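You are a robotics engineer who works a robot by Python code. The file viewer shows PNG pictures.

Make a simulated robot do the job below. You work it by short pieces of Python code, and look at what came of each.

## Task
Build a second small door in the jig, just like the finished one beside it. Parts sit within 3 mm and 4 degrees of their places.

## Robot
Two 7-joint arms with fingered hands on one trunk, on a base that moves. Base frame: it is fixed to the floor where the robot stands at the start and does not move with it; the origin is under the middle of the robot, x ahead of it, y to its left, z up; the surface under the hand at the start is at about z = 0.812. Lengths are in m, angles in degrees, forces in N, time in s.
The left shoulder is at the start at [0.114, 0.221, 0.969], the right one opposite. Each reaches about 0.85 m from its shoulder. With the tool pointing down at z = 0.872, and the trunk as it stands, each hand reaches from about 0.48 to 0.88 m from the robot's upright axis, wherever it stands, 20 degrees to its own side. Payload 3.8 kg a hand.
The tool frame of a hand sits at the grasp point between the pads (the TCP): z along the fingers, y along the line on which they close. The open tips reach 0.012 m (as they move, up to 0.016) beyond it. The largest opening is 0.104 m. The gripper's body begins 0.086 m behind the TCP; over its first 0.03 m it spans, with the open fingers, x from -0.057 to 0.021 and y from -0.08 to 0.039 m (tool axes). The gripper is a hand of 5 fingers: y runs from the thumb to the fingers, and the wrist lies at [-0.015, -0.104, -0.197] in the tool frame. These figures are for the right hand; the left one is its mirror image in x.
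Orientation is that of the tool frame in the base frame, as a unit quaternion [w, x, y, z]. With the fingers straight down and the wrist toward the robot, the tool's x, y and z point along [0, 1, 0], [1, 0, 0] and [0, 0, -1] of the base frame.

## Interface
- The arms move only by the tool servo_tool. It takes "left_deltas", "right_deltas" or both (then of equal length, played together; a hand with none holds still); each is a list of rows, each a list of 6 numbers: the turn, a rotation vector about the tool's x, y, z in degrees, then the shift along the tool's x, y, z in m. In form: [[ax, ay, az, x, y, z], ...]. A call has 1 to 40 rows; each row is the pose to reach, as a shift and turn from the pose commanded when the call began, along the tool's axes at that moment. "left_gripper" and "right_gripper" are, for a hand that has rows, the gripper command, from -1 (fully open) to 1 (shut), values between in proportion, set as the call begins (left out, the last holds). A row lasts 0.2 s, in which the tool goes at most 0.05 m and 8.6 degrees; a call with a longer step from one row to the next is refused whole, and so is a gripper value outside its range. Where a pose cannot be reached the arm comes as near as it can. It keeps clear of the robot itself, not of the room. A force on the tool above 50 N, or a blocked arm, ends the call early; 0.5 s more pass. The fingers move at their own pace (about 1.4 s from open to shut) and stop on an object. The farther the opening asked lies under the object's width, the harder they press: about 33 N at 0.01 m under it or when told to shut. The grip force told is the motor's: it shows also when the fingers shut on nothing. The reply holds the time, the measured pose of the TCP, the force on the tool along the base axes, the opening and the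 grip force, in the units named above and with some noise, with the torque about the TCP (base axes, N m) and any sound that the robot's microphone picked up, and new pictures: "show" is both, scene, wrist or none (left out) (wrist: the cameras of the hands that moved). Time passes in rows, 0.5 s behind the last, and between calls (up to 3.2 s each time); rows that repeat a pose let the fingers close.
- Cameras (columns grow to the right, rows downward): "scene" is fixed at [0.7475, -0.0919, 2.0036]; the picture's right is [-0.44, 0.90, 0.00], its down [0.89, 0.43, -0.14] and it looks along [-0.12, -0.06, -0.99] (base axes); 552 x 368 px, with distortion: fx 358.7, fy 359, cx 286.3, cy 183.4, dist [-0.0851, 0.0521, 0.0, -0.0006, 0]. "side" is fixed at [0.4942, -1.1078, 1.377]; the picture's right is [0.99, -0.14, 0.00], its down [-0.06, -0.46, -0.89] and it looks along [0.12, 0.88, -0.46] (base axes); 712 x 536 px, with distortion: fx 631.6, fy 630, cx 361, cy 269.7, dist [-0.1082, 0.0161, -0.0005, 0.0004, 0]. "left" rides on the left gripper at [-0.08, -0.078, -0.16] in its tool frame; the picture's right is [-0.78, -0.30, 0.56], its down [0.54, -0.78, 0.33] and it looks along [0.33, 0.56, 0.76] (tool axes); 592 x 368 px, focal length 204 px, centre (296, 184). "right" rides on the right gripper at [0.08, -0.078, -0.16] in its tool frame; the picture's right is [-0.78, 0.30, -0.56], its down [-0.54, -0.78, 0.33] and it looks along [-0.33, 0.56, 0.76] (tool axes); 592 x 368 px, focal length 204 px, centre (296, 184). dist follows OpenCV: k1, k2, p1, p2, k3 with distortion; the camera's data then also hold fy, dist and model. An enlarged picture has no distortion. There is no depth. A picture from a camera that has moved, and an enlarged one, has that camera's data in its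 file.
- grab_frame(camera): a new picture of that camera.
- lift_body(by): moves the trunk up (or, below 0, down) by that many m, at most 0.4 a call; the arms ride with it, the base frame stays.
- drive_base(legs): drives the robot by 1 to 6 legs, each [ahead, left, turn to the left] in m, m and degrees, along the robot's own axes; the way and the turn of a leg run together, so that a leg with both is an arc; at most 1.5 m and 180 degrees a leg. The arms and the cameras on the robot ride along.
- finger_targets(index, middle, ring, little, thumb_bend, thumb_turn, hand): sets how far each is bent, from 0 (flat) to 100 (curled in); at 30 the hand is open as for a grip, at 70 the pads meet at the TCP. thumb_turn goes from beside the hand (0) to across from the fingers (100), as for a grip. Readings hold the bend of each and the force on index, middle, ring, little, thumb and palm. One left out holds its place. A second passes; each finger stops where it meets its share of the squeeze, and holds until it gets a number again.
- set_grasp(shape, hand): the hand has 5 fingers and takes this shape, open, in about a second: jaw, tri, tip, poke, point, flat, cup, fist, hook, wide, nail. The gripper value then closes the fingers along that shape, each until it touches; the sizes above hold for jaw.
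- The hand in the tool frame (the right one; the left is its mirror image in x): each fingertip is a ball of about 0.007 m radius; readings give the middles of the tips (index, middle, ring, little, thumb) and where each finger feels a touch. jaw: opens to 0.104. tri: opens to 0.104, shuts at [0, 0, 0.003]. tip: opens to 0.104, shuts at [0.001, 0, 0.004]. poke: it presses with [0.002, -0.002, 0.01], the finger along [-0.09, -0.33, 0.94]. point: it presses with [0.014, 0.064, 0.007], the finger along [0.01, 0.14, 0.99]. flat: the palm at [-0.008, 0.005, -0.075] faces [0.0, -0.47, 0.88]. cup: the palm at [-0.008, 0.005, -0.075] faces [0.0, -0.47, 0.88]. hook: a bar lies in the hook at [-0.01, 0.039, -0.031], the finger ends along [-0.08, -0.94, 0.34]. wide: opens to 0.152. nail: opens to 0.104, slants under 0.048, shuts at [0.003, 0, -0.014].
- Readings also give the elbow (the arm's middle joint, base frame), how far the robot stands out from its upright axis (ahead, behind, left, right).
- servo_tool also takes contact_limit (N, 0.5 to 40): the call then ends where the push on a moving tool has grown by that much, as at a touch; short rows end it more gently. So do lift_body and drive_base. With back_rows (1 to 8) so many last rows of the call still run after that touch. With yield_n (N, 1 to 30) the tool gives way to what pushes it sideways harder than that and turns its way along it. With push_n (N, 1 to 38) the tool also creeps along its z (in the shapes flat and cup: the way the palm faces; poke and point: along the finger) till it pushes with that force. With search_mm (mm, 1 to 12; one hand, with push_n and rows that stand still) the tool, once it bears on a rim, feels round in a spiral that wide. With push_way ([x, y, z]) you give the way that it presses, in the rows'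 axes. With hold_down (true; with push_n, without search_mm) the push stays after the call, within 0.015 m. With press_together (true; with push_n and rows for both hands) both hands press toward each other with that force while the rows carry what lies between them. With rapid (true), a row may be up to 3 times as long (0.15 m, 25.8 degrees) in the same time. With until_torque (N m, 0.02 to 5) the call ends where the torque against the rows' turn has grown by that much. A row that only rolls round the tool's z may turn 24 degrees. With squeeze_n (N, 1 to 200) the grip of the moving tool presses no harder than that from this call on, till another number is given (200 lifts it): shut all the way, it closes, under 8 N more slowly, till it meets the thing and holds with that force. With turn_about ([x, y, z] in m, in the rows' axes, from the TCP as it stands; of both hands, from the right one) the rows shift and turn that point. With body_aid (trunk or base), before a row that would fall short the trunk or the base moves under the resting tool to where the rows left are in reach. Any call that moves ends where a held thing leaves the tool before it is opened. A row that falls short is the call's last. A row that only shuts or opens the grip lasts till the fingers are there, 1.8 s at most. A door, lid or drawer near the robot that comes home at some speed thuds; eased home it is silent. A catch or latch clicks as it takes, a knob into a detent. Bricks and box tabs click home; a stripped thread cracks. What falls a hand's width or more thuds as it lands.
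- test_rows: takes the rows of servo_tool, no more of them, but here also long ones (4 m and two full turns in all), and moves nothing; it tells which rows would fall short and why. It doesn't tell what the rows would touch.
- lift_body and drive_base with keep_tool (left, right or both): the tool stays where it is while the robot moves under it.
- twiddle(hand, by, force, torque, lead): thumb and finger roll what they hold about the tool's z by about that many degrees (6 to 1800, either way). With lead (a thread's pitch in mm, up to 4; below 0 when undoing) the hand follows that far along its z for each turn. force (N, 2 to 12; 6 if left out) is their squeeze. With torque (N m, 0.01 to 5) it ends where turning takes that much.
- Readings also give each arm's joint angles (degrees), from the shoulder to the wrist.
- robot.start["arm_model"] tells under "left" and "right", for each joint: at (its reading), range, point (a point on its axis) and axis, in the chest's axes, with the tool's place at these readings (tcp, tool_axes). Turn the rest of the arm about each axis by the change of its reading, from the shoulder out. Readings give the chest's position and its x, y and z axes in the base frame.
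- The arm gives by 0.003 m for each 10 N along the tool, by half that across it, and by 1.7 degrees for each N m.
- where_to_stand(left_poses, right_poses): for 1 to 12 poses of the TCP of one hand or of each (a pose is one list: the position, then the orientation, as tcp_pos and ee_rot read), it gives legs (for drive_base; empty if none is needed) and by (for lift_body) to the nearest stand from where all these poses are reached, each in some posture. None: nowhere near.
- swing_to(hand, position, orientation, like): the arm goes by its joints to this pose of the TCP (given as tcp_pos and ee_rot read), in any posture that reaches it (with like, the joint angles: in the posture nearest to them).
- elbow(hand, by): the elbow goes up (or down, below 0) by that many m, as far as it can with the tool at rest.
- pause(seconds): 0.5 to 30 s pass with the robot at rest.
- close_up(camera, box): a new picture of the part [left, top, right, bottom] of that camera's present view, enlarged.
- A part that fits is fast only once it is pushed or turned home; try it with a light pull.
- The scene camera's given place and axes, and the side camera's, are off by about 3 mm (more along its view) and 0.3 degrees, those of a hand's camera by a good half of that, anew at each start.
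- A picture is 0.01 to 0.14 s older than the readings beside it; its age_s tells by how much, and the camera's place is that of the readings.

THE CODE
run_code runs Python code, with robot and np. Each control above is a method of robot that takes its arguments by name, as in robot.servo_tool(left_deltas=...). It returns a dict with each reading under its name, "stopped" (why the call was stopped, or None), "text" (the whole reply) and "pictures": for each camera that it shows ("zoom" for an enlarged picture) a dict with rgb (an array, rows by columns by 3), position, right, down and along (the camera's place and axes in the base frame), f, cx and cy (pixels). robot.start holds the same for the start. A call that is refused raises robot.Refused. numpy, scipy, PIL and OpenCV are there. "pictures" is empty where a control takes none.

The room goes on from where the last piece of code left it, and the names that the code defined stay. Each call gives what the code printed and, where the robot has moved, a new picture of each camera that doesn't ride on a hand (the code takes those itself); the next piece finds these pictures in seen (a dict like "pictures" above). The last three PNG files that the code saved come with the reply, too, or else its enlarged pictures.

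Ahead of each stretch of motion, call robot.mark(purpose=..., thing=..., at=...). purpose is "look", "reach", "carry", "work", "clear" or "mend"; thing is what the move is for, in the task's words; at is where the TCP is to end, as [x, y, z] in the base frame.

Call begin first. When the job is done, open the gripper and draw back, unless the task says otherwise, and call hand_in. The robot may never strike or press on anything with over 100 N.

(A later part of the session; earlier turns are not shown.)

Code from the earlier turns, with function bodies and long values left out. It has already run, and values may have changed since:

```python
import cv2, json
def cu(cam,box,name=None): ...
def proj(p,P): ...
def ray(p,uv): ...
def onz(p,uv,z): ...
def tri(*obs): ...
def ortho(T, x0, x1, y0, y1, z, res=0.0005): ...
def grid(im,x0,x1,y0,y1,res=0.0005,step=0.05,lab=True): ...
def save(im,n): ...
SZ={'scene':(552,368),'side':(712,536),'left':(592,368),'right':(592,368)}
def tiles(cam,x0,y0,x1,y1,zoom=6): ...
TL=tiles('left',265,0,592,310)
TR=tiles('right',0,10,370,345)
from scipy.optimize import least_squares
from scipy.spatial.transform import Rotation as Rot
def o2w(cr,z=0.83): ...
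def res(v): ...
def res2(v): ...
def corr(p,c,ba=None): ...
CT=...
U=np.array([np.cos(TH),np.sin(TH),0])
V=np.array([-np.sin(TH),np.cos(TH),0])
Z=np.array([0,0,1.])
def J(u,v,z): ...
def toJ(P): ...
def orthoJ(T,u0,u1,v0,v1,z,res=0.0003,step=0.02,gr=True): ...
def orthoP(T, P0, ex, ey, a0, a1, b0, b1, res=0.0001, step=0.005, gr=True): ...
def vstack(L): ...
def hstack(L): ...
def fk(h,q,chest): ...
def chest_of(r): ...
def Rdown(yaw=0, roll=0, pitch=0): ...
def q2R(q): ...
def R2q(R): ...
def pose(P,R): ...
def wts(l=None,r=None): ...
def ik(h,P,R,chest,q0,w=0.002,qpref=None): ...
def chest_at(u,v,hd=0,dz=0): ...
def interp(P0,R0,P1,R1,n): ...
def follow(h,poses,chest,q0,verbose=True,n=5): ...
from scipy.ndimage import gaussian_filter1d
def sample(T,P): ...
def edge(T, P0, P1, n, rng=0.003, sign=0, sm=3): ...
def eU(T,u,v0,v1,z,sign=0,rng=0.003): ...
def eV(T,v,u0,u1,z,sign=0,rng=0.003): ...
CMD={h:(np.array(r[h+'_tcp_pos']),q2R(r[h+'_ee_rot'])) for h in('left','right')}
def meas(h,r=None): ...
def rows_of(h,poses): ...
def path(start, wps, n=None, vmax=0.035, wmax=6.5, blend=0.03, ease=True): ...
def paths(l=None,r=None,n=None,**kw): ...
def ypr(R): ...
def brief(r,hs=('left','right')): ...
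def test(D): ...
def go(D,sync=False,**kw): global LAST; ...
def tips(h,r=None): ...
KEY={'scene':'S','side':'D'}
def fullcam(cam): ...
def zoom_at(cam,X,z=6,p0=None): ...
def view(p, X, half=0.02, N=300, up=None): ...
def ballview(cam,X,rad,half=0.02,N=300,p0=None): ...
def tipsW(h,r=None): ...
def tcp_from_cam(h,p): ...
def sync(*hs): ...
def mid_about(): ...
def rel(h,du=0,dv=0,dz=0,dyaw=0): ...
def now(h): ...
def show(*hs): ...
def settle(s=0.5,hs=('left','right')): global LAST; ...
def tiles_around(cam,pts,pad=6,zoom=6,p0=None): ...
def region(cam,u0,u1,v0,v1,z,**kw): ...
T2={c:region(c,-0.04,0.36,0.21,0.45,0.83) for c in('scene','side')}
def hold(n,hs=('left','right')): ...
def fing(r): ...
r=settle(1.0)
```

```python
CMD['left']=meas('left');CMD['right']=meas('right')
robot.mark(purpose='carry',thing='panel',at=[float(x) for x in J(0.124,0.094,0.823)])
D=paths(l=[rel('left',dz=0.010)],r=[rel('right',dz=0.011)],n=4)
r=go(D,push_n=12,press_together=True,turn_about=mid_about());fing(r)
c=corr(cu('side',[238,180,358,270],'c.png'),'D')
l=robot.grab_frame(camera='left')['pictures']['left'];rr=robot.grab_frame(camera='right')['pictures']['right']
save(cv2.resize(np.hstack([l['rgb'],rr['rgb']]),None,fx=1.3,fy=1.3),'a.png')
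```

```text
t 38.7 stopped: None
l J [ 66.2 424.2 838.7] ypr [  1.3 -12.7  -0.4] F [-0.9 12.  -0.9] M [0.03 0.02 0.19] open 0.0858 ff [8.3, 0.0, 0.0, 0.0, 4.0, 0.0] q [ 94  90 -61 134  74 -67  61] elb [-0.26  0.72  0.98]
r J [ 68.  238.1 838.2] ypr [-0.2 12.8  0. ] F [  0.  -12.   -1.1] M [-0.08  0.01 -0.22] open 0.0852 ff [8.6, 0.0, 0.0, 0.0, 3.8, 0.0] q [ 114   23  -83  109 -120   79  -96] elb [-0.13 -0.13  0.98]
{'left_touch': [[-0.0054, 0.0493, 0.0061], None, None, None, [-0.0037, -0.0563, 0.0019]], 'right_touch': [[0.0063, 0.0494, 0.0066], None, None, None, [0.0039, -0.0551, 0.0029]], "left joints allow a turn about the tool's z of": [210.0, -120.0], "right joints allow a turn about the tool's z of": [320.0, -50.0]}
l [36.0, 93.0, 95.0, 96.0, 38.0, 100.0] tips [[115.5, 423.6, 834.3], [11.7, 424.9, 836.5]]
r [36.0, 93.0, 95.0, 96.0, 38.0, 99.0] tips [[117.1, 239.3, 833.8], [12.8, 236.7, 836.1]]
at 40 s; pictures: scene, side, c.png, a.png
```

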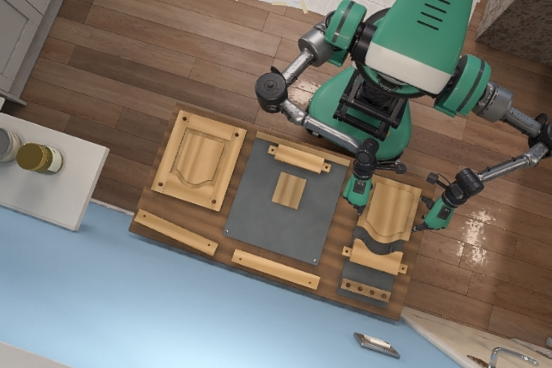

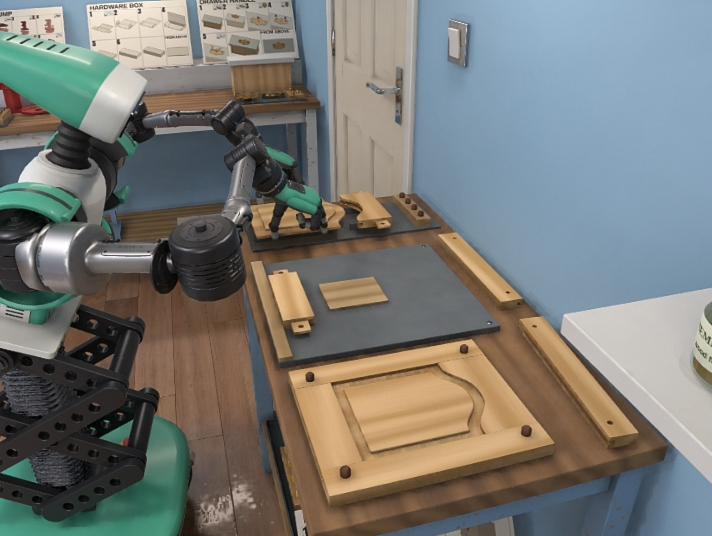

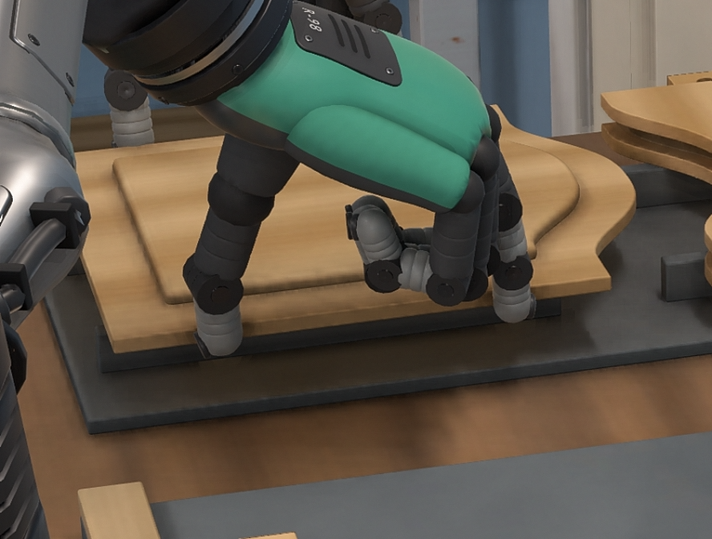

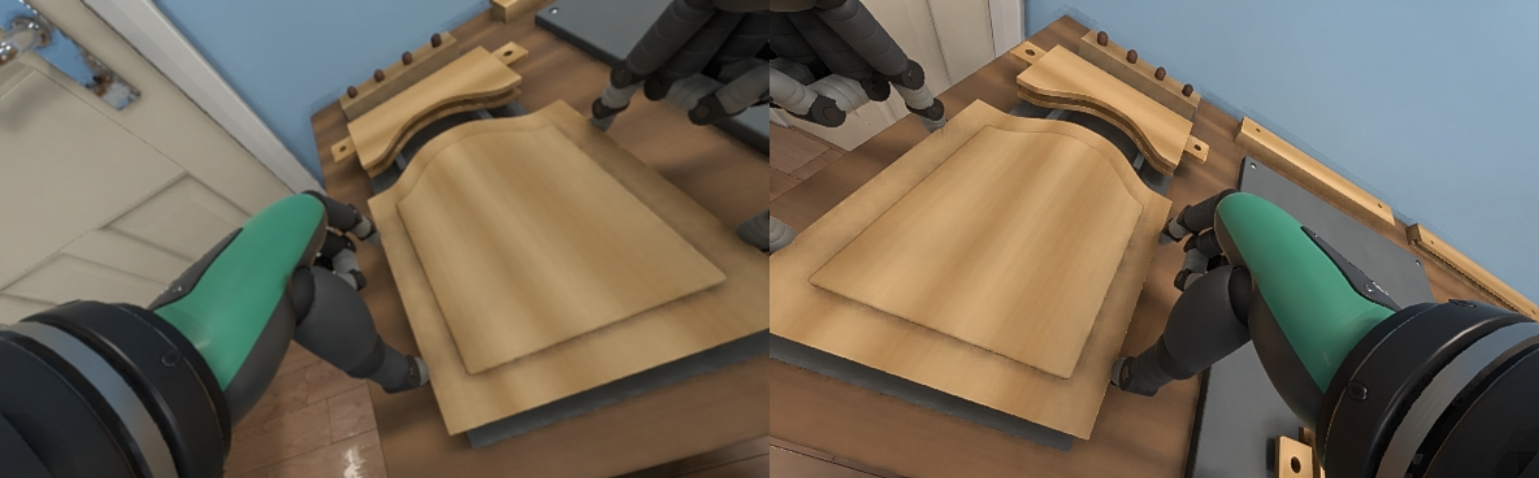

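```python
CMD['left']=meas('left');CMD['right']=meas('right')
W=[(0.004,-0.012,0.020),(0.0565,-0.315,0.020),(0.0565,-0.3313,-0.002)]
D=paths(l=[rel('left',*w) for w in W],r=[rel('right',*w) for w in W],n=24,blend=0.02)
t=robot.test_rows(**{h+'_deltas':rows_of(h,p) for h,p in D.items()})['text'];print(t)
if t.startswith('every row'):
    r=go(D,push_n=12,press_together=True,turn_about=mid_about());fing(r)
```

```text
every row is in reach
left fingertips at the last pose, as now bent (base frame): [[0.657, -0.05, 0.834], [0.601, -0.038, 0.882], [0.596, -0.021, 0.886], [0.592, -0.009, 0.89], [0.553, -0.063, 0.836]]
right fingertips at the last pose, as now bent (base frame): [[0.691, -0.219, 0.832], [0.642, -0.248, 0.88], [0.642, -0.265, 0.884], [0.643, -0.278, 0.888], [0.589, -0.238, 0.834]]
t 47.1 stopped: None
l J [121.8  41.9 837.3] ypr [  0.8 -12.7  -0.2] F [-0.5 -0.2  0. ] M [ 0.03  0.01 -0.01] open 0.0901 ff [0.1, 0.0, 0.0, 0.0, 0.0, 0.0] q [104  10 -72  89  45 -90  84] elb [-0.04  0.41  0.94]
r J [127.7 -41.5 836.2] ypr [ 0.7 13.3 -0.3] F [ 0.3 -0.   0.6] M [-0.01 -0.02  0.  ] open 0.098 ff [0.0, 0.0, 0.0, 0.1, 0.0, 0.1] q [ 106   60  -74  104 -103   64 -138] elb [-0.26 -0.27  0.96]
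{"left joints allow a turn about the tool's z of": [140.0, -80.0], "right joints allow a turn about the tool's z of": [150.0, -20.0]}
l [32.0, 93.0, 95.0, 96.0, 35.0, 97.0] tips [[179.3, 43.0, 835.9], [62.5, 41.0, 835.8]]
r [30.0, 93.0, 95.0, 96.0, 35.0, 97.0] tips [[186.0, -39.7, 834.4], [68.6, -41.4, 833.8]]
at 47 s; pictures: scene, side
```

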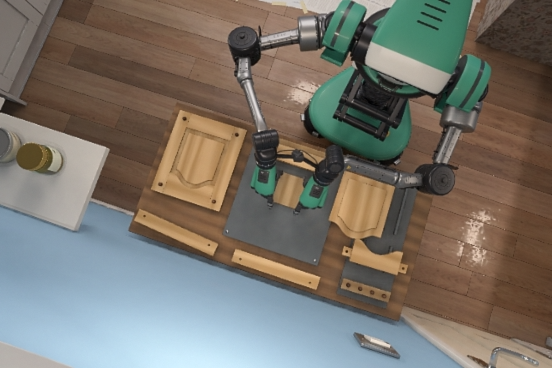

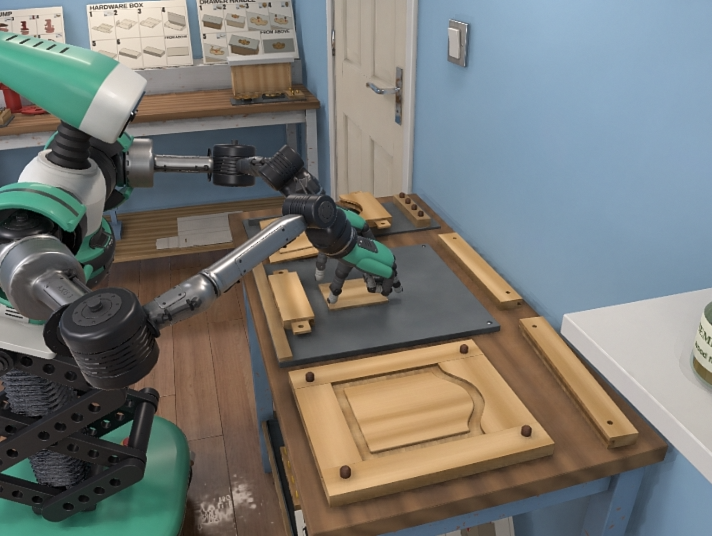

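```python
print(r['text'])
a=corr(cu('scene',[300,150,440,280],'a.png'),'S')
b=corr(cu('side',[228,185,398,313],'b.png'),'D')
l=robot.grab_frame(camera='left')['pictures']['left'];rr=robot.grab_frame(camera='right')['pictures']['right']
save(cv2.resize(np.hstack([l['rgb'],rr['rgb']]),None,fx=1.3,fy=1.3),'c.png')
```

```text
t: 47.1
left_tcp_pos: [0.6182, -0.1009, 0.8373]
left_ee_rot: [0.085, 0.647, 0.754, -0.071]
left_wrist_force: [-0.5, -0.3, 0.0]
left_moment: [0.03, 0.01, -0.01]
left_opening: 0.0901
left_finger_force: 0.1
left_shape: tip
left_bend: [32.0, 93.0, 95.0, 96.0, 35.0, 97.0]
left_finger forces: [0.1, 0.0, 0.0, 0.0, 0.0, 0.0]
left_fingertips: [[0.0005, 0.0575, 0.0015], [0.009, -0.0037, -0.0476], [0.0251, -0.0069, -0.0547], [0.036, -0.0088, -0.0624], [0.0002, -0.0593, 0.0013]]
left_joint angles: [103.6, 9.6, -71.9, 89.1, 45.2, -90.3, 84.5]
left_elbow: [0.4063, 0.2394, 0.939]
right_tcp_pos: [0.6355, -0.1827, 0.8362]
right_ee_rot: [-0.086, 0.648, 0.753, 0.077]
right_wrist_force: [0.3, 0.0, 0.6]
right_moment: [-0.01, -0.02, 0.0]
right_opening: 0.098
right_finger_force: 0.1
right_shape: tip
right_bend: [30.0, 93.0, 95.0, 96.0, 35.0, 97.0]
right_finger forces: [0.0, 0.0, 0.0, 0.1, 0.0, 0.1]
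right_fingertips: [[0.0006, 0.0583, 0.0023], [-0.0086, -0.0048, -0.0469], [-0.0247, -0.008, -0.0557], [-0.0358, -0.0079, -0.0624], [0.0002, -0.0591, 0.0022]]
right_joint angles: [106.1, 59.7, -74.3, 103.9, -103.0, 64.1, -138.5]
right_elbow: [0.2872, -0.4603, 0.9621]
left joints allow a turn about the tool's z of: [140.0, -80.0]
right joints allow a turn about the tool's z of: [150.0, -20.0]
trunk travel left (down, up): [-0.075, 0.381]
robot x, y, heading: [-0.002, 0.0009, 0.1]
stands out: [0.701, 0.317, 0.308, 0.531]
chest position: [0.0775, -0.0011, 0.9832]
chest axes: [[0.9295, 0.0001, -0.3689], [0.0, 1.0, 0.0002], [0.3689, -0.0002, 0.9295]]
at 50 s; pictures: a.png, b.png, c.png
```

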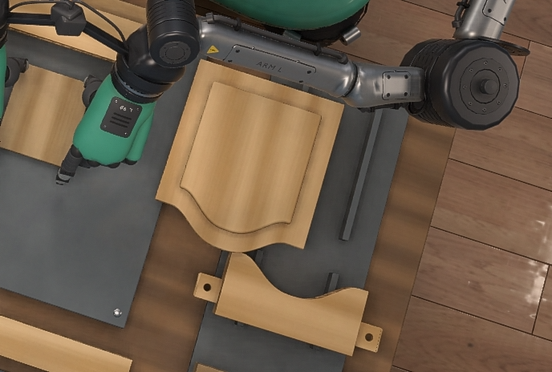

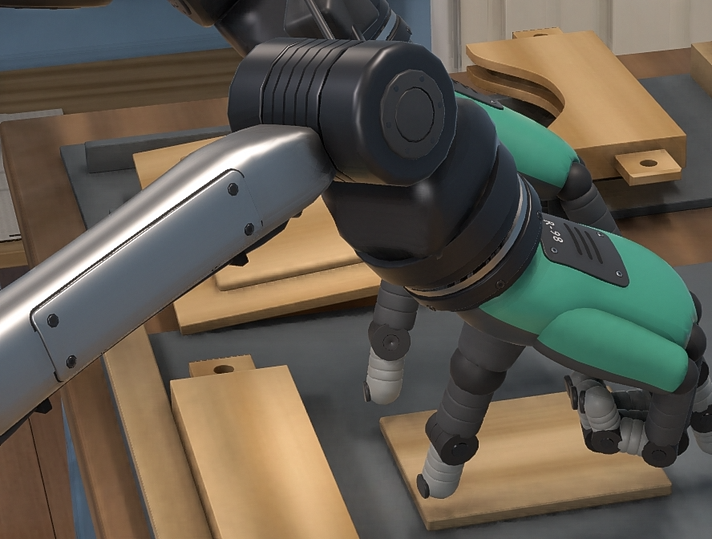

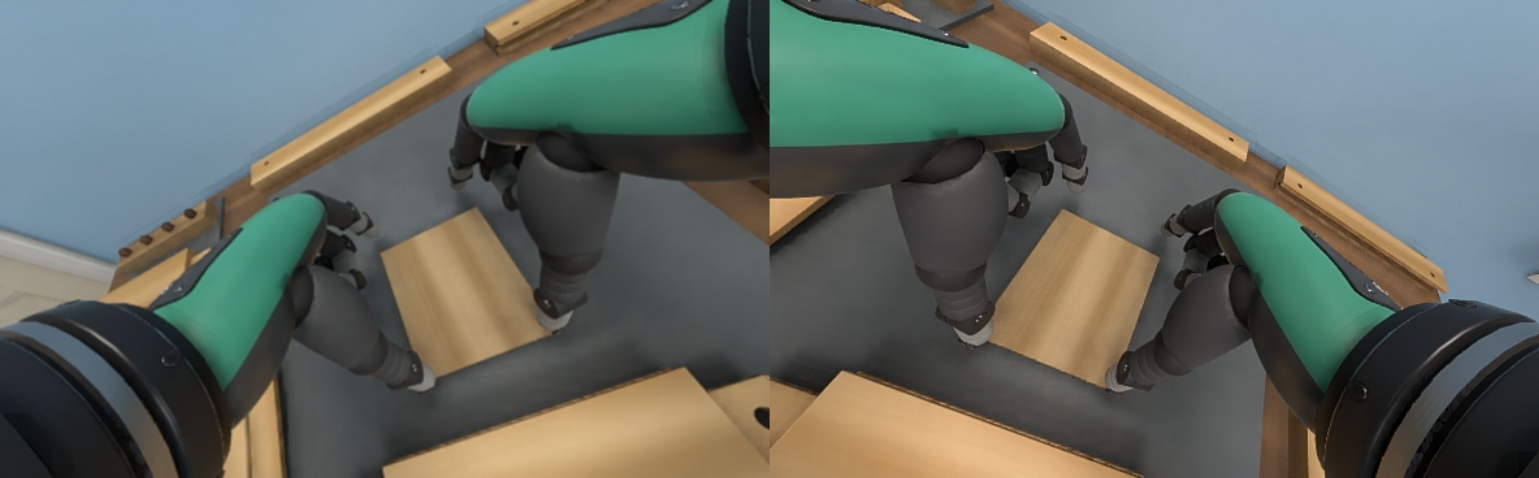

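```python
T3={c:region(c,-0.05,0.30,0.12,0.46,0.82) for c in('scene','side')}
save(hstack([orthoJ(T3['scene'],-0.07,0.30,0.12,0.46,0.820,0.0005,0.02),orthoJ(T3['side'],-0.07,0.30,0.12,0.46,0.820,0.0005,0.02)]),'a.png')
z=0.8415
for k,T in T3.items(): print(k,'rail far',eU(T,0.2675,0.385,0.405,z,-1,0.005),eU(T,0.2692,0.26,0.28,z,-1,0.005),'ends',eV(T,0.4125,0.20,0.22,z,-1,0.005),eV(T,0.2528,0.20,0.22,z,1,0.005))
```

```text
scene rail far 267.5 269.88 ends 413.23 253.22
side rail far 267.16 269.75 ends 413.76 253.43
at 54 s; pictures: a.png
```

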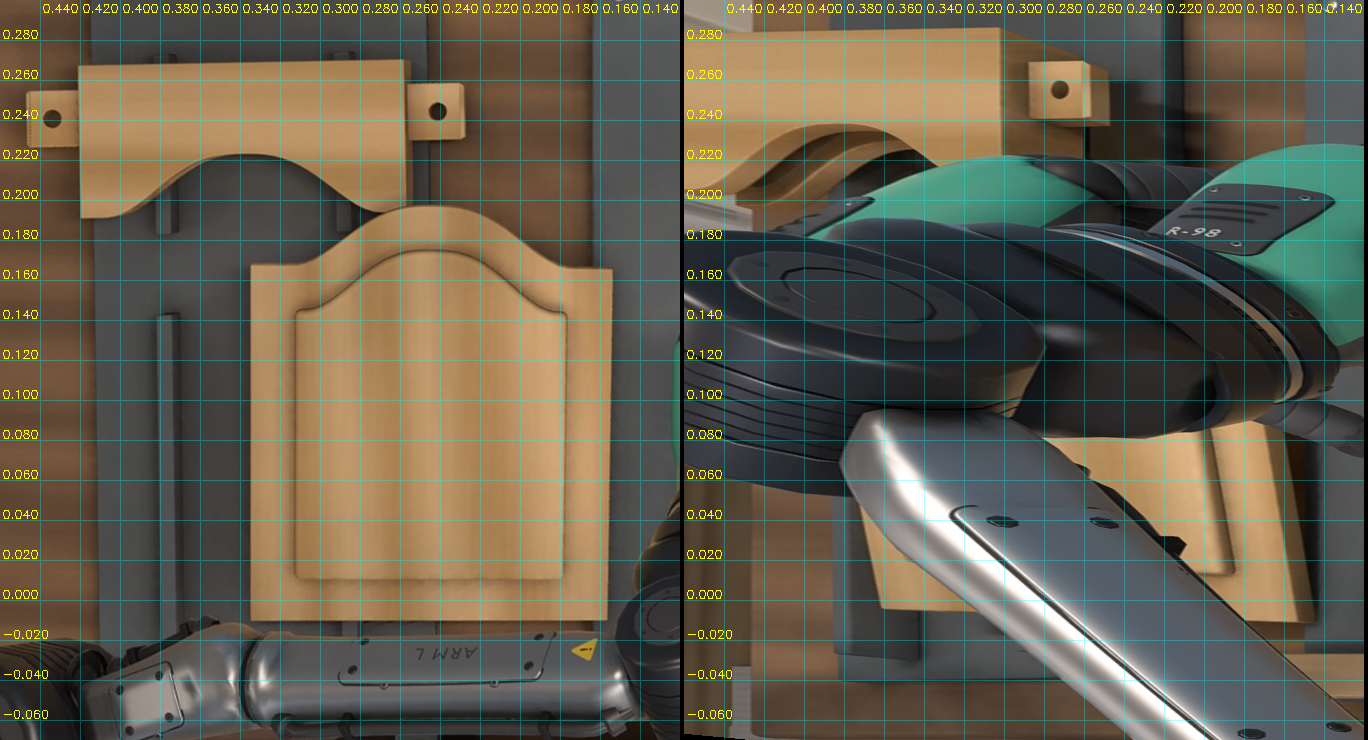

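```python
Sc,Dc=T3['scene'][0],T3['side'][0]
def oray(cam,c,r_,u1=0.30,v1=0.46,res=0.0005,z=0.82):
    q=J(u1-r_*res,v1-c*res,z);d=q-cam['position'];return cam['position'],d/np.linalg.norm(d)
def tri2(*rays):
    A=np.zeros((3,3));b=np.zeros(3)
    for o,d in rays:M=np.eye(3)-np.outer(d,d);A+=M;b+=M@o
    X=np.linalg.solve(A,b);return np.round(toJ(X)*1000,1),[round(1000*np.linalg.norm(np.cross(X-o,d)),2) for o,d in rays]
print('nl',tri2(oray(Sc,251,620),oray(Dc,199,607)),'nr',tri2(oray(Sc,607,620),oray(Dc,618,622)))
l=robot.grab_frame(camera='left')['pictures']['left']
a=corr(cu('scene',[345,215,425,268],'a.png'),'S')
b=corr(cu('side',[245,195,364,284],'b.png'),'D')
c=cu('left',[0,130,220,368],'c.png')
```

```text
nl (array([ -6.9, 331.2, 832.6]), [np.float64(0.32), np.float64(0.32)]) nr (array([-10.5, 156.8, 817.1]), [np.float64(0.16), np.float64(0.16)])
at 57 s; pictures: a.png, b.png, c.png
```

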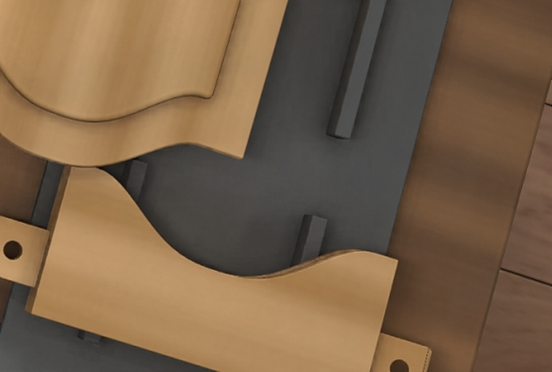

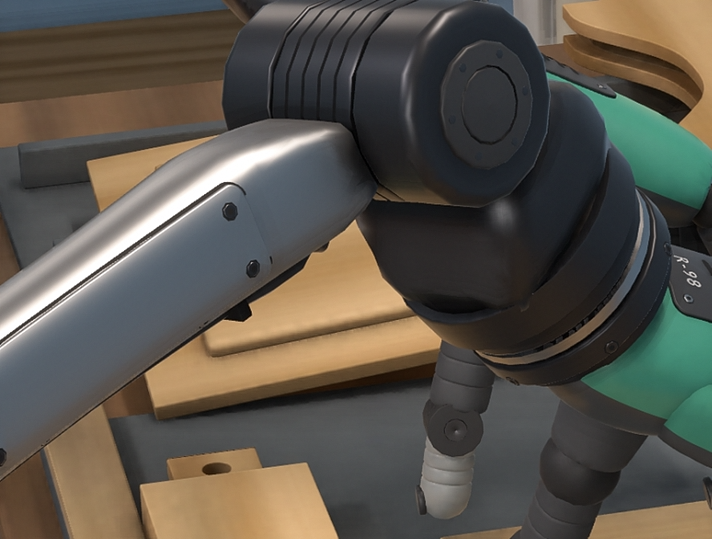

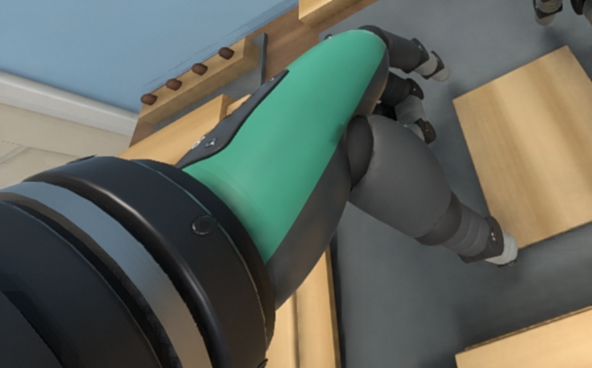

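```python
def part_pose(x): # x: u,v,z (m), rot about U,V,Z (deg) -> origin, axes in base
    B_=np.column_stack([U,V,Z]);return J(*x[:3]),B_@Rot.from_rotvec(np.radians(x[3:6])).as_matrix()
def edge_obs(T,P0,P1,n,rng,ch=None):
    s=np.linspace(0,1,15);o=np.arange(-rng,rng+1e-9,0.0001)
    P=P0+(P1-P0)*s[:,None,None]+o[None,:,None]*n
    I,ok=sample(T,P)
    if ok.mean()<0.99:return None
    prof=I[...,0].mean(0)
    if prof[:5].mean()<110 or (I[:,:5,0]-I[:,:5,2]).mean()<35:return None   # inside must be light wood
    g=-gaussian_filter1d(prof,2.5,order=1,mode='nearest')
    if g.max()<0.8:return None
    pk=[k for k in range(1,len(g)-1) if g[k]>=g[k-1] and g[k]>g[k+1] and g[k]>0.35*g.max()]
    if not pk:return None
    k=pk[0];d=(g[k-1]-g[k+1])/(2*(g[k-1]-2*g[k]+g[k+1])+1e-9)
    return o[k]+d*0.0001
def segs_line(p0,p1,n,L=0.012,z=0):
    p0=np.array([*p0,z],float);p1=np.array([*p1,z],float);k=max(1,int(np.linalg.norm(p1-p0)/L))
    return [(p0+(p1-p0)*i/k,p0+(p1-p0)*(i+1)/k,np.array([*n,0.])) for i in range(k)]
PW=0.0878
PANEL=segs_line((0,-PW+.003),(0,PW-.003),(-1,0))+segs_line((.003,PW),(.175,PW),(0,1))+segs_line((.003,-PW),(.175,-PW),(0,-1))+segs_line((.178,.073),(.178,.085),(1,0))+segs_line((.178,-.073),(.178,-.085),(1,0))+segs_line((.208,-.004),(.208,.004),(1,0))
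def fit_part(model,TT,x0,free=(0,1,2,3,4,5),rngs=(0.003,0.0018,0.0012),prior=None,verbose=True):
    x=np.array(x0,float);free=list(free)
    for rng in rngs:
        P,R=part_pose(x);obs=[]
        for cam,T in TT.items():
            o=T[0]['position']
            for p0,p1,n in model:
                A,Bp,N=P+R@p0,P+R@p1,R@n
                e=edge_obs(T,A,Bp,N,rng)
                if e is None:continue
                nn=np.cross(A+e*N-o,Bp+e*N-o);nn/=np.linalg.norm(nn);nn*=np.sign(nn@N)
                obs.append((cam,(p0+p1)/2,o,nn))
        def f(y):
            xx=x.copy();xx[free]=y;P,R=part_pose(xx)
            rr_=[(P+R@m-o)@nn*1000 for c,m,o,nn in obs]
            if prior is not None: rr_+=list((xx-np.array(x0))[free]/np.array(prior)[free]*0.15)
            return np.array(rr_)
        s=least_squares(f,x[free],loss='cauchy',f_scale=0.2,x_scale=np.array([.001,.001,.001,.5,.5,.5])[free]);x[free]=s.x
    if verbose:
        cs=np.array([o[0] for o in obs]);rs=s.fun[:len(obs)]
        print('fit',np.round(x[:3]*1000,2),np.round(x[3:],2),{c:(int((cs==c).sum()),int((np.abs(rs[cs==c])<0.35).sum())) for c in TT},'med',round(float(np.median(np.abs(rs))),2))
    return x
def draw_part(T,model,x,u0,u1,v0,v1,z,res=0.0005):
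    im=orthoJ(T,u0,u1,v0,v1,z,res,gr=False).copy();P,R=part_pose(x);o=T[0]['position']
    for p0,p1,n in model:
        q=[]
        for p in(p0,p1):
            d=P+R@p-o;X=toJ(o+d*(z-o[2])/d[2]);q.append((int(round((v1-X[1])/res*16)),int(round((u1-X[0])/res*16))))
        cv2.line(im,q[0],q[1],(255,0,255),1,cv2.LINE_AA,4)
    return im
print('start');x=fit_part(PANEL,{'scene':CT['S'],'side':CT['D']},[-0.0275,0.3305,0.8285,0,0,0.8])
obsP=[(Sc,(251,620),(0,PW)),(Sc,(607,620),(0,-PW)),(Sc,(251,265),(.178,PW)),(Sc,(612,269),(.178,-PW)),(Dc,(199,607),(0,PW)),(Dc,(618,622),(0,-PW))]
def f(x):
    P,R=part_pose(x);o=[]
    for cam,cr,m in obsP:
        o_,d=oray(cam,*cr);o+=list(np.cross(P+R@np.array([*m,0])-o_,d)*1000)
    return o
x=least_squares(f,[-0.008,0.245,0.825,5,-3,0],x_scale=[.001,.001,.001,.5,.5,.5]).x;print(x)
xp=fit_part(PANEL,T3,x)
P,R=part_pose(xp)
for nm,m in dict(nl=(0,PW),nr=(0,-PW),fl=(.178,PW),fr=(.178,-PW),apex=(.208,0)).items():print(nm,np.round(toJ(P+R@np.array([*m,0]))*1000,1))
save(hstack([draw_part(T3[c],PANEL,xp,-0.05,0.27,0.12,0.42,0.82) for c in T3]),'a.png')
```

```text
start
fit [-27.47 329.91 828.84] [0.08 0.11 0.85] {'scene': (45, 45), 'side': (45, 45)} med 0.03
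[-0.0087  0.2442  0.8248  4.867  -6.1001 -1.2988]
fit [ -8.81 244.21 825.54] [ 4.67 -5.83 -1.23] {'scene': (45, 45), 'side': (17, 17)} med 0.02
nl [ -7.3 331.7 832.8]
nr [-10.3 156.7 818.3]
fl [169.7 327.2 850.7]
fr [166.7 152.2 836.2]
apex [198.1 238.9 846.5]
at 57 s; pictures: a.png
```

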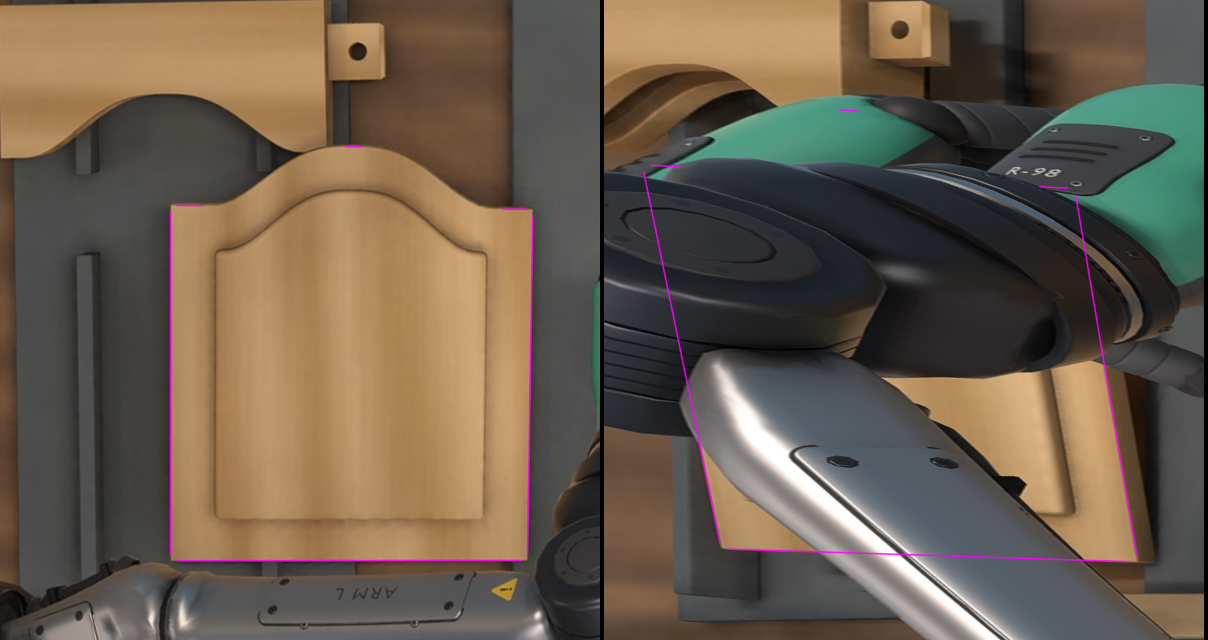

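```python
robot.mark(purpose='mend',thing='panel',at=[float(x) for x in J(0.11,0.34,0.84)])
r=robot.finger_targets(index=41,thumb_bend=41,hand='left')
r=robot.finger_targets(index=41,thumb_bend=41,hand='right');LAST=r
brief(r)
for h in('left','right'):print(r[h+'_bend'],r[h+'_fingertips'],r[h+'_shape'])
```

```text
t 59.6 stopped: None
l J [121.7  42.2 837.3] ypr [  0.8 -12.9  -0.2] F [ 0.3 -0.7 -0.1] M [-0.05  0.01  0.02] open 0.0762 ff [0.0, 0.0, 0.1, 0.0, 0.0, 0.0] q [104  10 -72  89  45 -90  84] elb [-0.04  0.41  0.94]
r J [127.8 -41.5 836.4] ypr [ 0.7 13.3 -0.3] F [-0.4 -0.7  0.7] M [0. 0. 0.] open 0.077 ff [0.1, 0.0, 0.0, 0.0, 0.0, 0.0] q [ 106   60  -74  104 -103   64 -139] elb [-0.26 -0.27  0.96]
{'left_mean force': [-0.11, -0.04, 0.03], 'right_mean force': [-0.09, 0.08, -0.2]}
[41.0, 93.0, 95.0, 96.0, 40.0, 98.0] [[-0.0062, 0.0457, 0.0038], [0.009, -0.0037, -0.0476], [0.0251, -0.0069, -0.0547], [0.036, -0.0088, -0.0624], [-0.0025, -0.0463, 0.0028]] fingers
[40.0, 93.0, 95.0, 96.0, 41.0, 98.0] [[0.0067, 0.0457, 0.004], [-0.0086, -0.0048, -0.0469], [-0.0247, -0.008, -0.0557], [-0.0358, -0.0079, -0.0624], [0.0023, -0.0474, 0.0031]] fingers
at 60 s; pictures: scene, side
```

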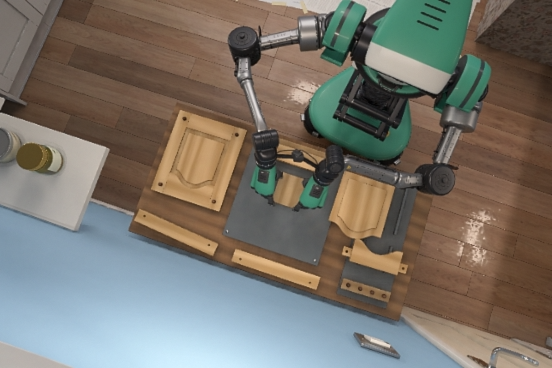

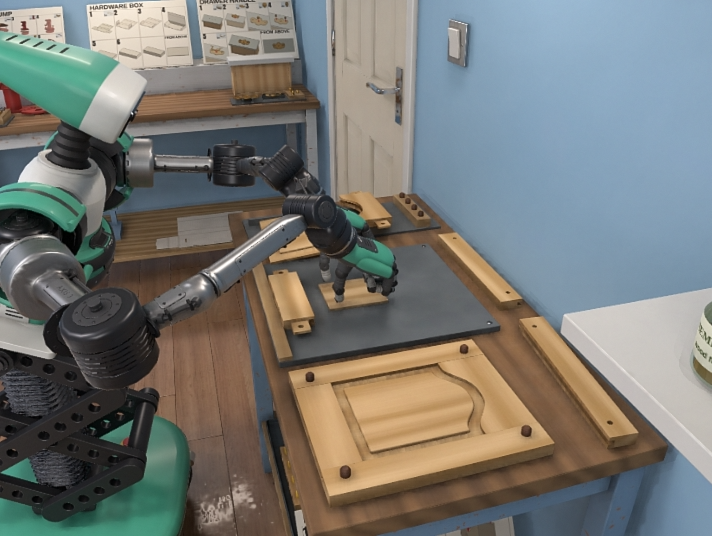

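```python
TIP={'left':(np.array([-0.0064,0.0457,0.0039]),np.array([-0.0024,-0.0468,0.003])),'right':(np.array([0.0064,0.0457,0.0039]),np.array([0.0024,-0.0468,0.003]))}
def side_pose(h,x,a0,halfw,zt,gap,roll=15,pre=0.001):
    # hand pose with index and thumb tips beside an edge of part x
    P,R=part_pose(x);sg=1 if h=='left' else -1;ti,tt=TIP[h];L=np.linalg.norm(ti-tt)
    pi=np.array([a0+L/2,sg*(halfw+0.0063+gap),zt]);pt=np.array([a0-L/2,sg*(halfw+0.0068+gap-pre),zt])
    e=(pi-pt)/np.linalg.norm(pi-pt);zz=np.array([0,-sg*np.sin(np.radians(roll)),-np.cos(np.radians(roll))])
    zz-=e*(zz@e);zz/=np.linalg.norm(zz);A=np.column_stack([np.cross(e,zz),e,zz])
    et=(ti-tt)/L;z2=np.array([0,0,1.]);z2-=et*(z2@et);z2/=np.linalg.norm(z2);Bm=np.column_stack([np.cross(et,z2),et,z2])
    Rh=R@A@Bm.T
    return P+R@((pi+pt)/2)-Rh@((ti+tt)/2),Rh
CMD['left']=meas('left');CMD['right']=meas('right')
gl=side_pose('left',xp,0.119,PW,-0.004,0.008);gr=side_pose('right',xp,0.119,PW,-0.003,0.008)
for h,g in(('left',gl),('right',gr)):print(toJ(g[0]),ypr(g[1]),[np.round(toJ(g[0]+g[1]@t)*1000,1) for t in TIP[h]])
def up(g,dz=0,du=0,dv=0): return g[0]+dz*Z+du*U+dv*V,g[1]
D=paths(l=[(J(0.12,0.10,0.885),CMD['left'][1]),up(gl,0.045),gl],r=[(J(0.125,-0.02,0.86),CMD['right'][1]),up(gr,0.03,0,-0.01),gr],n=20,blend=0.02)
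print([round((a_[0]-b_[0])@V,3) for a_,b_ in zip(D['left'],D['right'])])
print([np.round(toJ(a_[0])*1000).tolist() for a_ in D['left']])
t=robot.test_rows(**{h+'_deltas':rows_of(h,p) for h,p in D.items()})['text'];print(t)
```

```text
[0.1119 0.3479 0.8446] [  0.2919 -10.4968  -5.9963] [array([157.8, 342. , 846.6]), array([ 65.7, 343.9, 837.3])]
[0.1081 0.1346 0.8279] [-2.3357 19.9451 -5.772 ] [array([154.1, 138.5, 830.8]), array([ 62.1, 141.4, 821.5])]
[np.float64(0.085), np.float64(0.088), np.float64(0.094), np.float64(0.102), np.float64(0.109), np.float64(0.118), np.float64(0.128), np.float64(0.138), np.float64(0.148), np.float64(0.158), np.float64(0.168), np.float64(0.178), np.float64(0.188), np.float64(0.198), np.float64(0.208), np.float64(0.219), np.float64(0.218), np.float64(0.215), np.float64(0.214), np.float64(0.213)]
[[122.0, 44.0, 839.0], [121.0, 51.0, 845.0], [121.0, 62.0, 854.0], [121.0, 78.0, 867.0], [120.0, 96.0, 881.0], [119.0, 117.0, 885.0], [119.0, 140.0, 886.0], [118.0, 163.0, 886.0], [117.0, 187.0, 887.0], [116.0, 210.0, 887.0], [116.0, 233.0, 887.0], [115.0, 256.0, 888.0], [114.0, 279.0, 888.0], [113.0, 302.0, 889.0], [113.0, 325.0, 889.0], [112.0, 345.0, 887.0], [112.0, 348.0, 870.0], [112.0, 348.0, 856.0], [112.0, 348.0, 847.0], [112.0, 348.0, 845.0]]
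every row is in reach
left fingertips at the last pose, as now bent (base frame): [[0.611, 0.201, 0.846], [0.554, 0.216, 0.888], [0.547, 0.232, 0.893], [0.543, 0.244, 0.898], [0.521, 0.19, 0.837]]
right fingertips at the last pose, as now bent (base frame): [[0.634, -0.001, 0.83], [0.584, -0.036, 0.868], [0.582, -0.054, 0.87], [0.581, -0.067, 0.872], [0.543, -0.011, 0.821]]
at 60 s; pictures: scene, side
```

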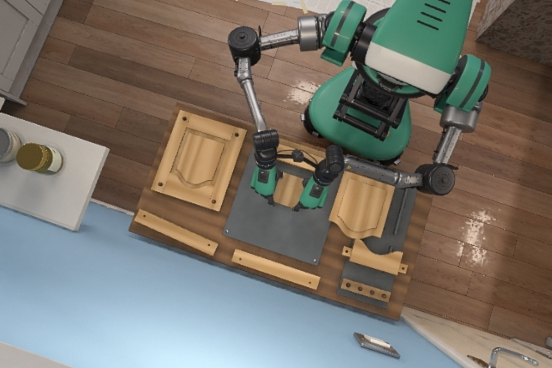

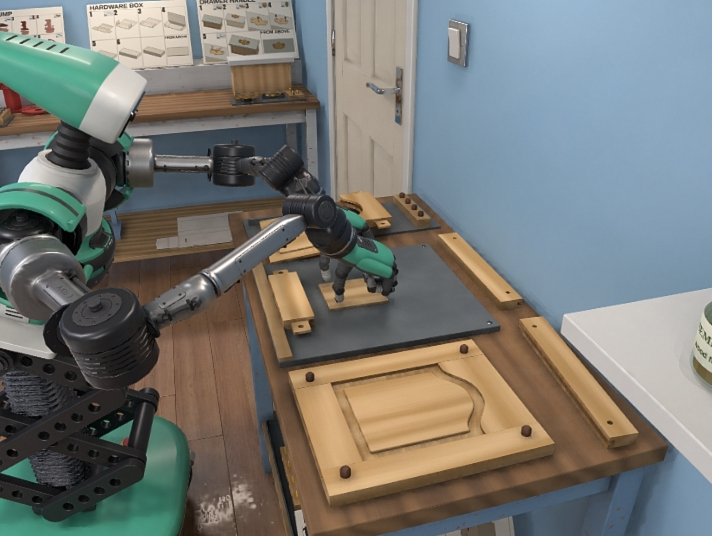

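```python
robot.mark(purpose='mend',thing='panel',at=[float(x) for x in gl[0]])
for h in D:D[h]+=[D[h][-1]]*1
r=go(D);fing(r)
r=settle();fing(r);show()
rowsI=[]
for cam in('side','scene'):
    rowsI.append(hstack([ballview(cam,tipsW(h)[i],0.0065) for h in('left','right') for i in(0,4)]))
rowsI.append(hstack([ballview(o,tipsW(h)[i],0.0065) for h,o in(('left','right'),('right','left')) for i in(0,4)]))
save(vstack(rowsI),'a.png')
c=corr(cu('side',[238,190,358,280],'c.png'),'D')
```

```text
t 64.3 stopped: None
l J [110.6 346.5 844.2] ypr [  0.3 -10.8  -6.2] F [ 0.3 -0.  -0.1] M [ 0.01  0.03 -0.01] open 0.0762 ff [0.0, 0.0, 0.1, 0.0, 0.0, 0.0] q [ 89  68 -56 128  56 -79  69] elb [-0.17  0.67  0.94]
r J [106.5 134.5 828.4] ypr [-2.1 19.6 -5.5] F [0.  0.2 0.8] M [0.03 0.05 0.  ] open 0.0762 ff [0.0, 0.1, 0.0, 0.0, 0.8, 0.1] q [ 106   43  -78  115 -125   67 -102] elb [-0.19 -0.21  0.95]
{'right_touch': [None, None, None, None, [-0.0032, -0.0496, 0.0113]], "left joints allow a turn about the tool's z of": [220.0, -110.0], "right joints allow a turn about the tool's z of": [310.0, -40.0]}
l [41.0, 93.0, 95.0, 96.0, 40.0, 98.0] tips [[156.4, 340.9, 846.5], [64.9, 342.3, 837.1]]
r [41.0, 93.0, 95.0, 96.0, 42.0, 98.0] tips [[152.6, 139.0, 831.0], [61.1, 140.7, 822.5]]
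t 64.8 stopped: None
l J [110.5 346.5 844.4] ypr [  0.3 -10.8  -6.2] F [ 0.1 -0.8 -0.1] M [-0.04  0.01  0.02] open 0.0762 ff [0.0, 0.0, 0.0, 0.0, 0.1, 0.1] q [ 89  68 -56 128  56 -79  69] elb [-0.17  0.67  0.94]
r J [107.5 135.5 828.7] ypr [-2.3 19.6 -5.4] F [-0.2  2.2  2.1] M [ 0.03  0.12 -0.04] open 0.0756 ff [0.1, 0.0, 0.1, 0.0, 2.3, 0.0] q [ 106   43  -78  115 -125   67 -102] elb [-0.19 -0.21  0.95]
{'left_mean force': [-0.04, -0.15, -0.15], 'right_mean force': [-0.33, 0.79, 1.52], 'right_touch': [None, None, None, None, [-0.0062, -0.0492, 0.0107]]}
l [41.0, 93.0, 95.0, 96.0, 40.0, 98.0] tips [[156.3, 340.9, 846.7], [64.8, 342.3, 837.3]]
r [41.0, 93.0, 95.0, 96.0, 42.0, 100.0] tips [[153.6, 139.9, 831.3], [63.4, 139.5, 821.7]]
now left [111.3 347.8 842.7] [  0.36 -10.83  -5.9 ] | cmd [111.9 347.9 844.6] [  0.29 -10.5   -6.  ]
now right [108.  133.6 827. ] [-2.1  19.49 -5.54] | cmd [108.1 134.6 827.9] [-2.34 19.95 -5.77]
at 65 s; pictures: scene, side, a.png, c.png
```

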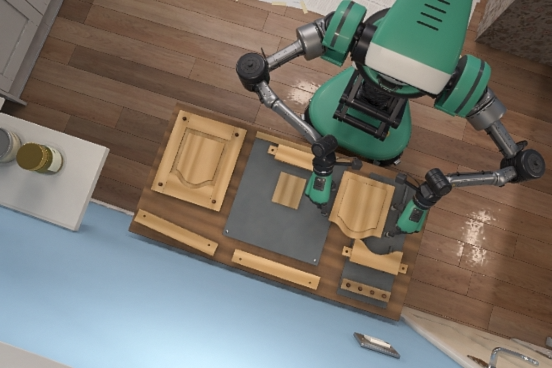

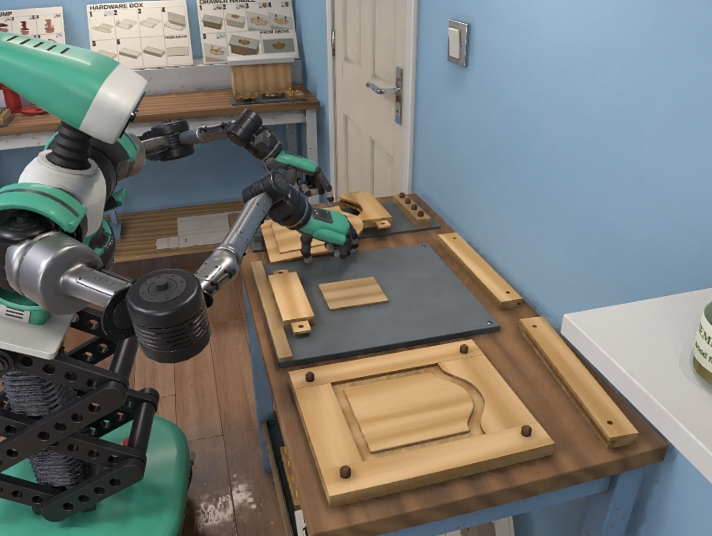

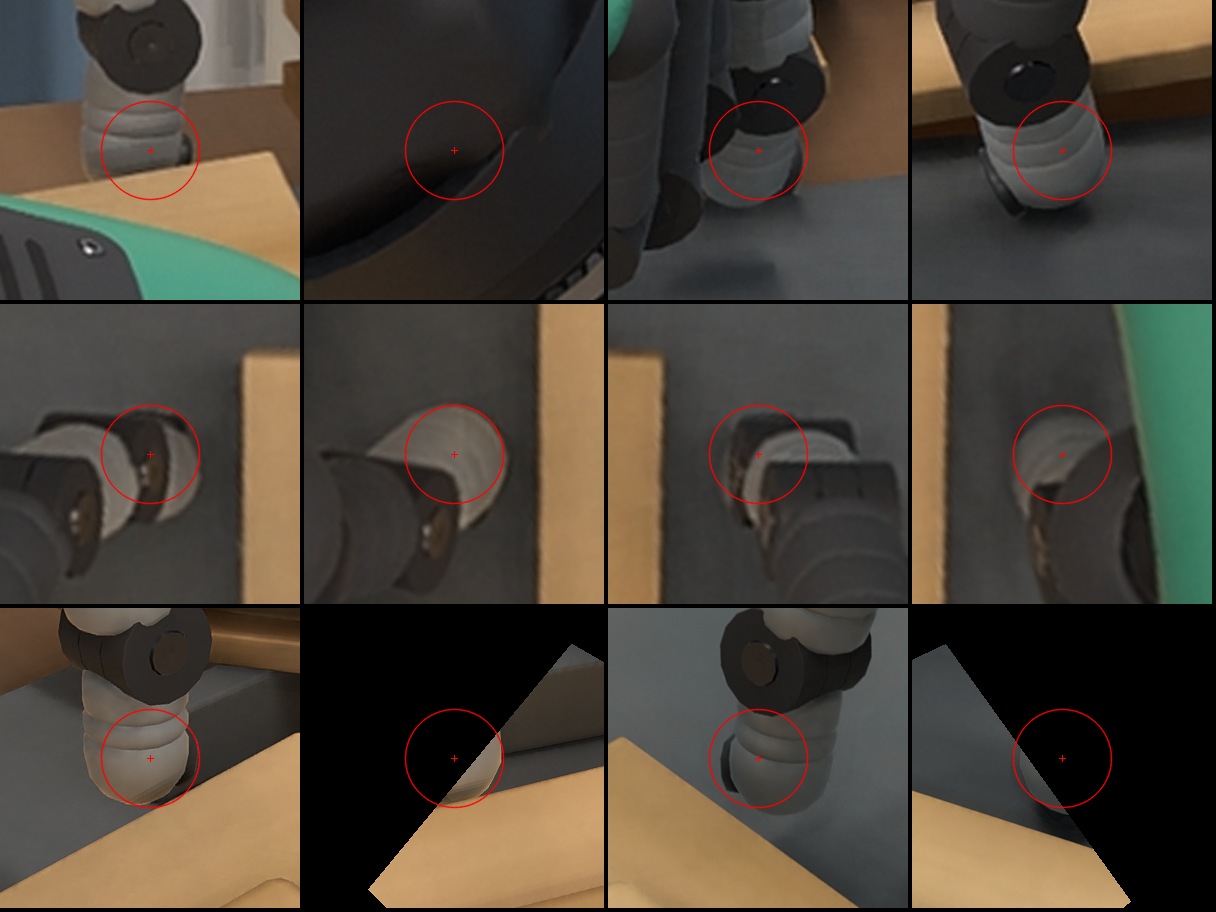

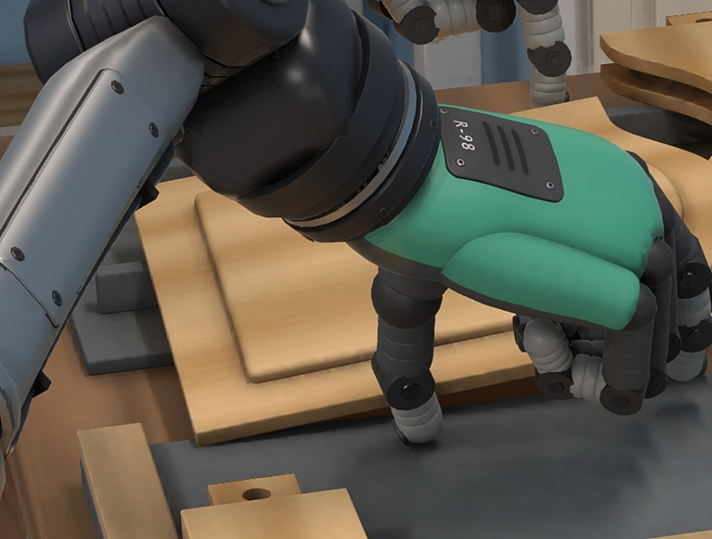

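```python
Pp,Rp_=part_pose(xp);eb=Rp_[:,1]
gl2=(CMD['left'][0]-eb*0.0055,CMD['left'][1]);gr2=(CMD['right'][0]+eb*0.0065+Z*0.0003,CMD['right'][1])
r=go(paths(l=[gl2],r=[gr2],n=3))
r=go(hold(12),push_n=18,press_together=True,turn_about=mid_about());fing(r)
r=settle(1.5);fing(r)
def tips_in(x,r=None):
    P,R=part_pose(x)
    for h in('left','right'):print(h,[np.round(R.T@(tipsW(h,r)[i]-P)*1000,1).tolist() for i in(0,4)])
def look_panel(x,cams=('scene','side'),**kw):
    P,R=part_pose(x);pts=[P+R@np.array([a_,b_,0]) for a_ in(0,0.208) for b_ in(-PW,PW)]
    TT={c:tiles_around(c,pts) for c in cams};return fit_part(PANEL,TT,x,**kw),TT
xp,TT=look_panel(xp);tips_in(xp)
```

```text
t 66.0 stopped: None
l J [108.9 341.9 842.3] ypr [  0.3 -10.8  -6.2] F [0.  0.3 0.3] M [ 0.    0.01 -0.02] open 0.0762 ff [0.1, 0.0, 0.0, 0.0, 0.2, 0.0] q [ 90  67 -56 128  56 -80  70] elb [-0.17  0.67  0.93]
r J [106.8 140.6 829.3] ypr [-2.1 19.3 -5.6] F [ 1.1 -1.4  2.4] M [-0.02  0.1  -0.01] open 0.0762 ff [0.1, 0.0, 0.0, 0.0, 2.4, 0.0] q [ 106   42  -78  115 -125   68 -101] elb [-0.18 -0.21  0.95]
{'right_touch': [None, None, None, None, [-0.0135, -0.0485, 0.0093]], "left joints allow a turn about the tool's z of": [220.0, -110.0], "right joints allow a turn about the tool's z of": [320.0, -40.0]}
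t 68.7 stopped: None
l J [111.  334.5 843.9] ypr [  1.8 -10.2  -5.9] F [ 0.3 18.5  0.4] M [0.01 0.07 0.46] open 0.0756 ff [14.1, 0.0, 0.0, 0.0, 4.9, 0.0] q [ 90  64 -56 128  54 -83  72] elb [-0.15  0.66  0.93]
r J [108.1 147.7 828.5] ypr [-3.7 19.4 -5.3] F [ -1.9 -16.9   1.6] M [-0.01  0.25 -0.43] open 0.0832 ff [13.2, 0.0, 0.1, 0.0, 10.3, 0.0] q [ 106   40  -78  115 -126   70  -99] elb [-0.18 -0.21  0.95]
{'left_mean force': [-2.33, 14.61, 1.35], 'left_touch': [[-0.0085, 0.0457, 0.0041], None, None, None, [-0.0016, -0.0454, 0.0052]], 'right_mean force': [2.21, -14.63, 1.42], 'right_touch': [[0.0079, 0.05, 0.0042], None, None, None, [-0.0041, -0.0504, 0.0068]], "left joints allow a turn about the tool's z of": [220.0, -110.0], "right joints allow a turn about the tool's z of": [300.0, -40.0]}
l [40.0, 93.0, 95.0, 96.0, 39.0, 100.0] tips [[156.3, 330.6, 846.3], [67.0, 334.5, 834.8]]
r [38.0, 93.0, 95.0, 96.0, 37.0, 100.0] tips [[157.8, 148.0, 830.7], [60.3, 149.1, 819.8]]
t 70.2 stopped: None
l J [111.1 334.4 843.9] ypr [  1.8 -10.2  -5.9] F [-0.1 18.7  0.2] M [0.01 0.13 0.46] open 0.0756 ff [14.3, 0.0, 0.1, 0.0, 5.0, 0.0] q [ 90  64 -56 128  54 -83  71] elb [-0.15  0.66  0.93]
r J [108.1 147.7 828.5] ypr [-3.7 19.4 -5.3] F [ -1.6 -19.    1.5] M [ 0.01  0.2  -0.42] open 0.0832 ff [13.2, 0.0, 0.1, 0.1, 10.1, 0.0] q [ 106   40  -78  115 -126   70  -99] elb [-0.18 -0.21  0.95]
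{'left_mean force': [-1.69, 18.94, 0.91], 'left_touch': [[-0.0089, 0.0462, 0.0057], None, None, None, [-0.002, -0.0455, 0.0048]], 'right_mean force': [0.7, -17.91, 1.6], 'right_touch': [[0.0077, 0.0499, 0.0041], None, None, None, [-0.0042, -0.0513, 0.0071]]}
l [40.0, 93.0, 95.0, 96.0, 39.0, 100.0] tips [[156.3, 330.5, 846.3], [67.1, 334.4, 834.8]]
r [38.0, 93.0, 95.0, 96.0, 37.0, 100.0] tips [[157.8, 148.0, 830.7], [60.3, 149.1, 819.8]]
fit [ -5.59 243.46 825.41] [ 4.49 -6.01 -1.22] {'scene': (41, 40), 'side': (25, 25)} med 0.05
left [[161.0, 91.2, -3.0], [70.9, 92.6, -5.3]]
right [[165.4, -91.9, -4.6], [67.3, -93.3, -5.3]]
at 70 s; pictures: scene, side, 354_zoom.png, 355_zoom.png, 356_zoom.png
```

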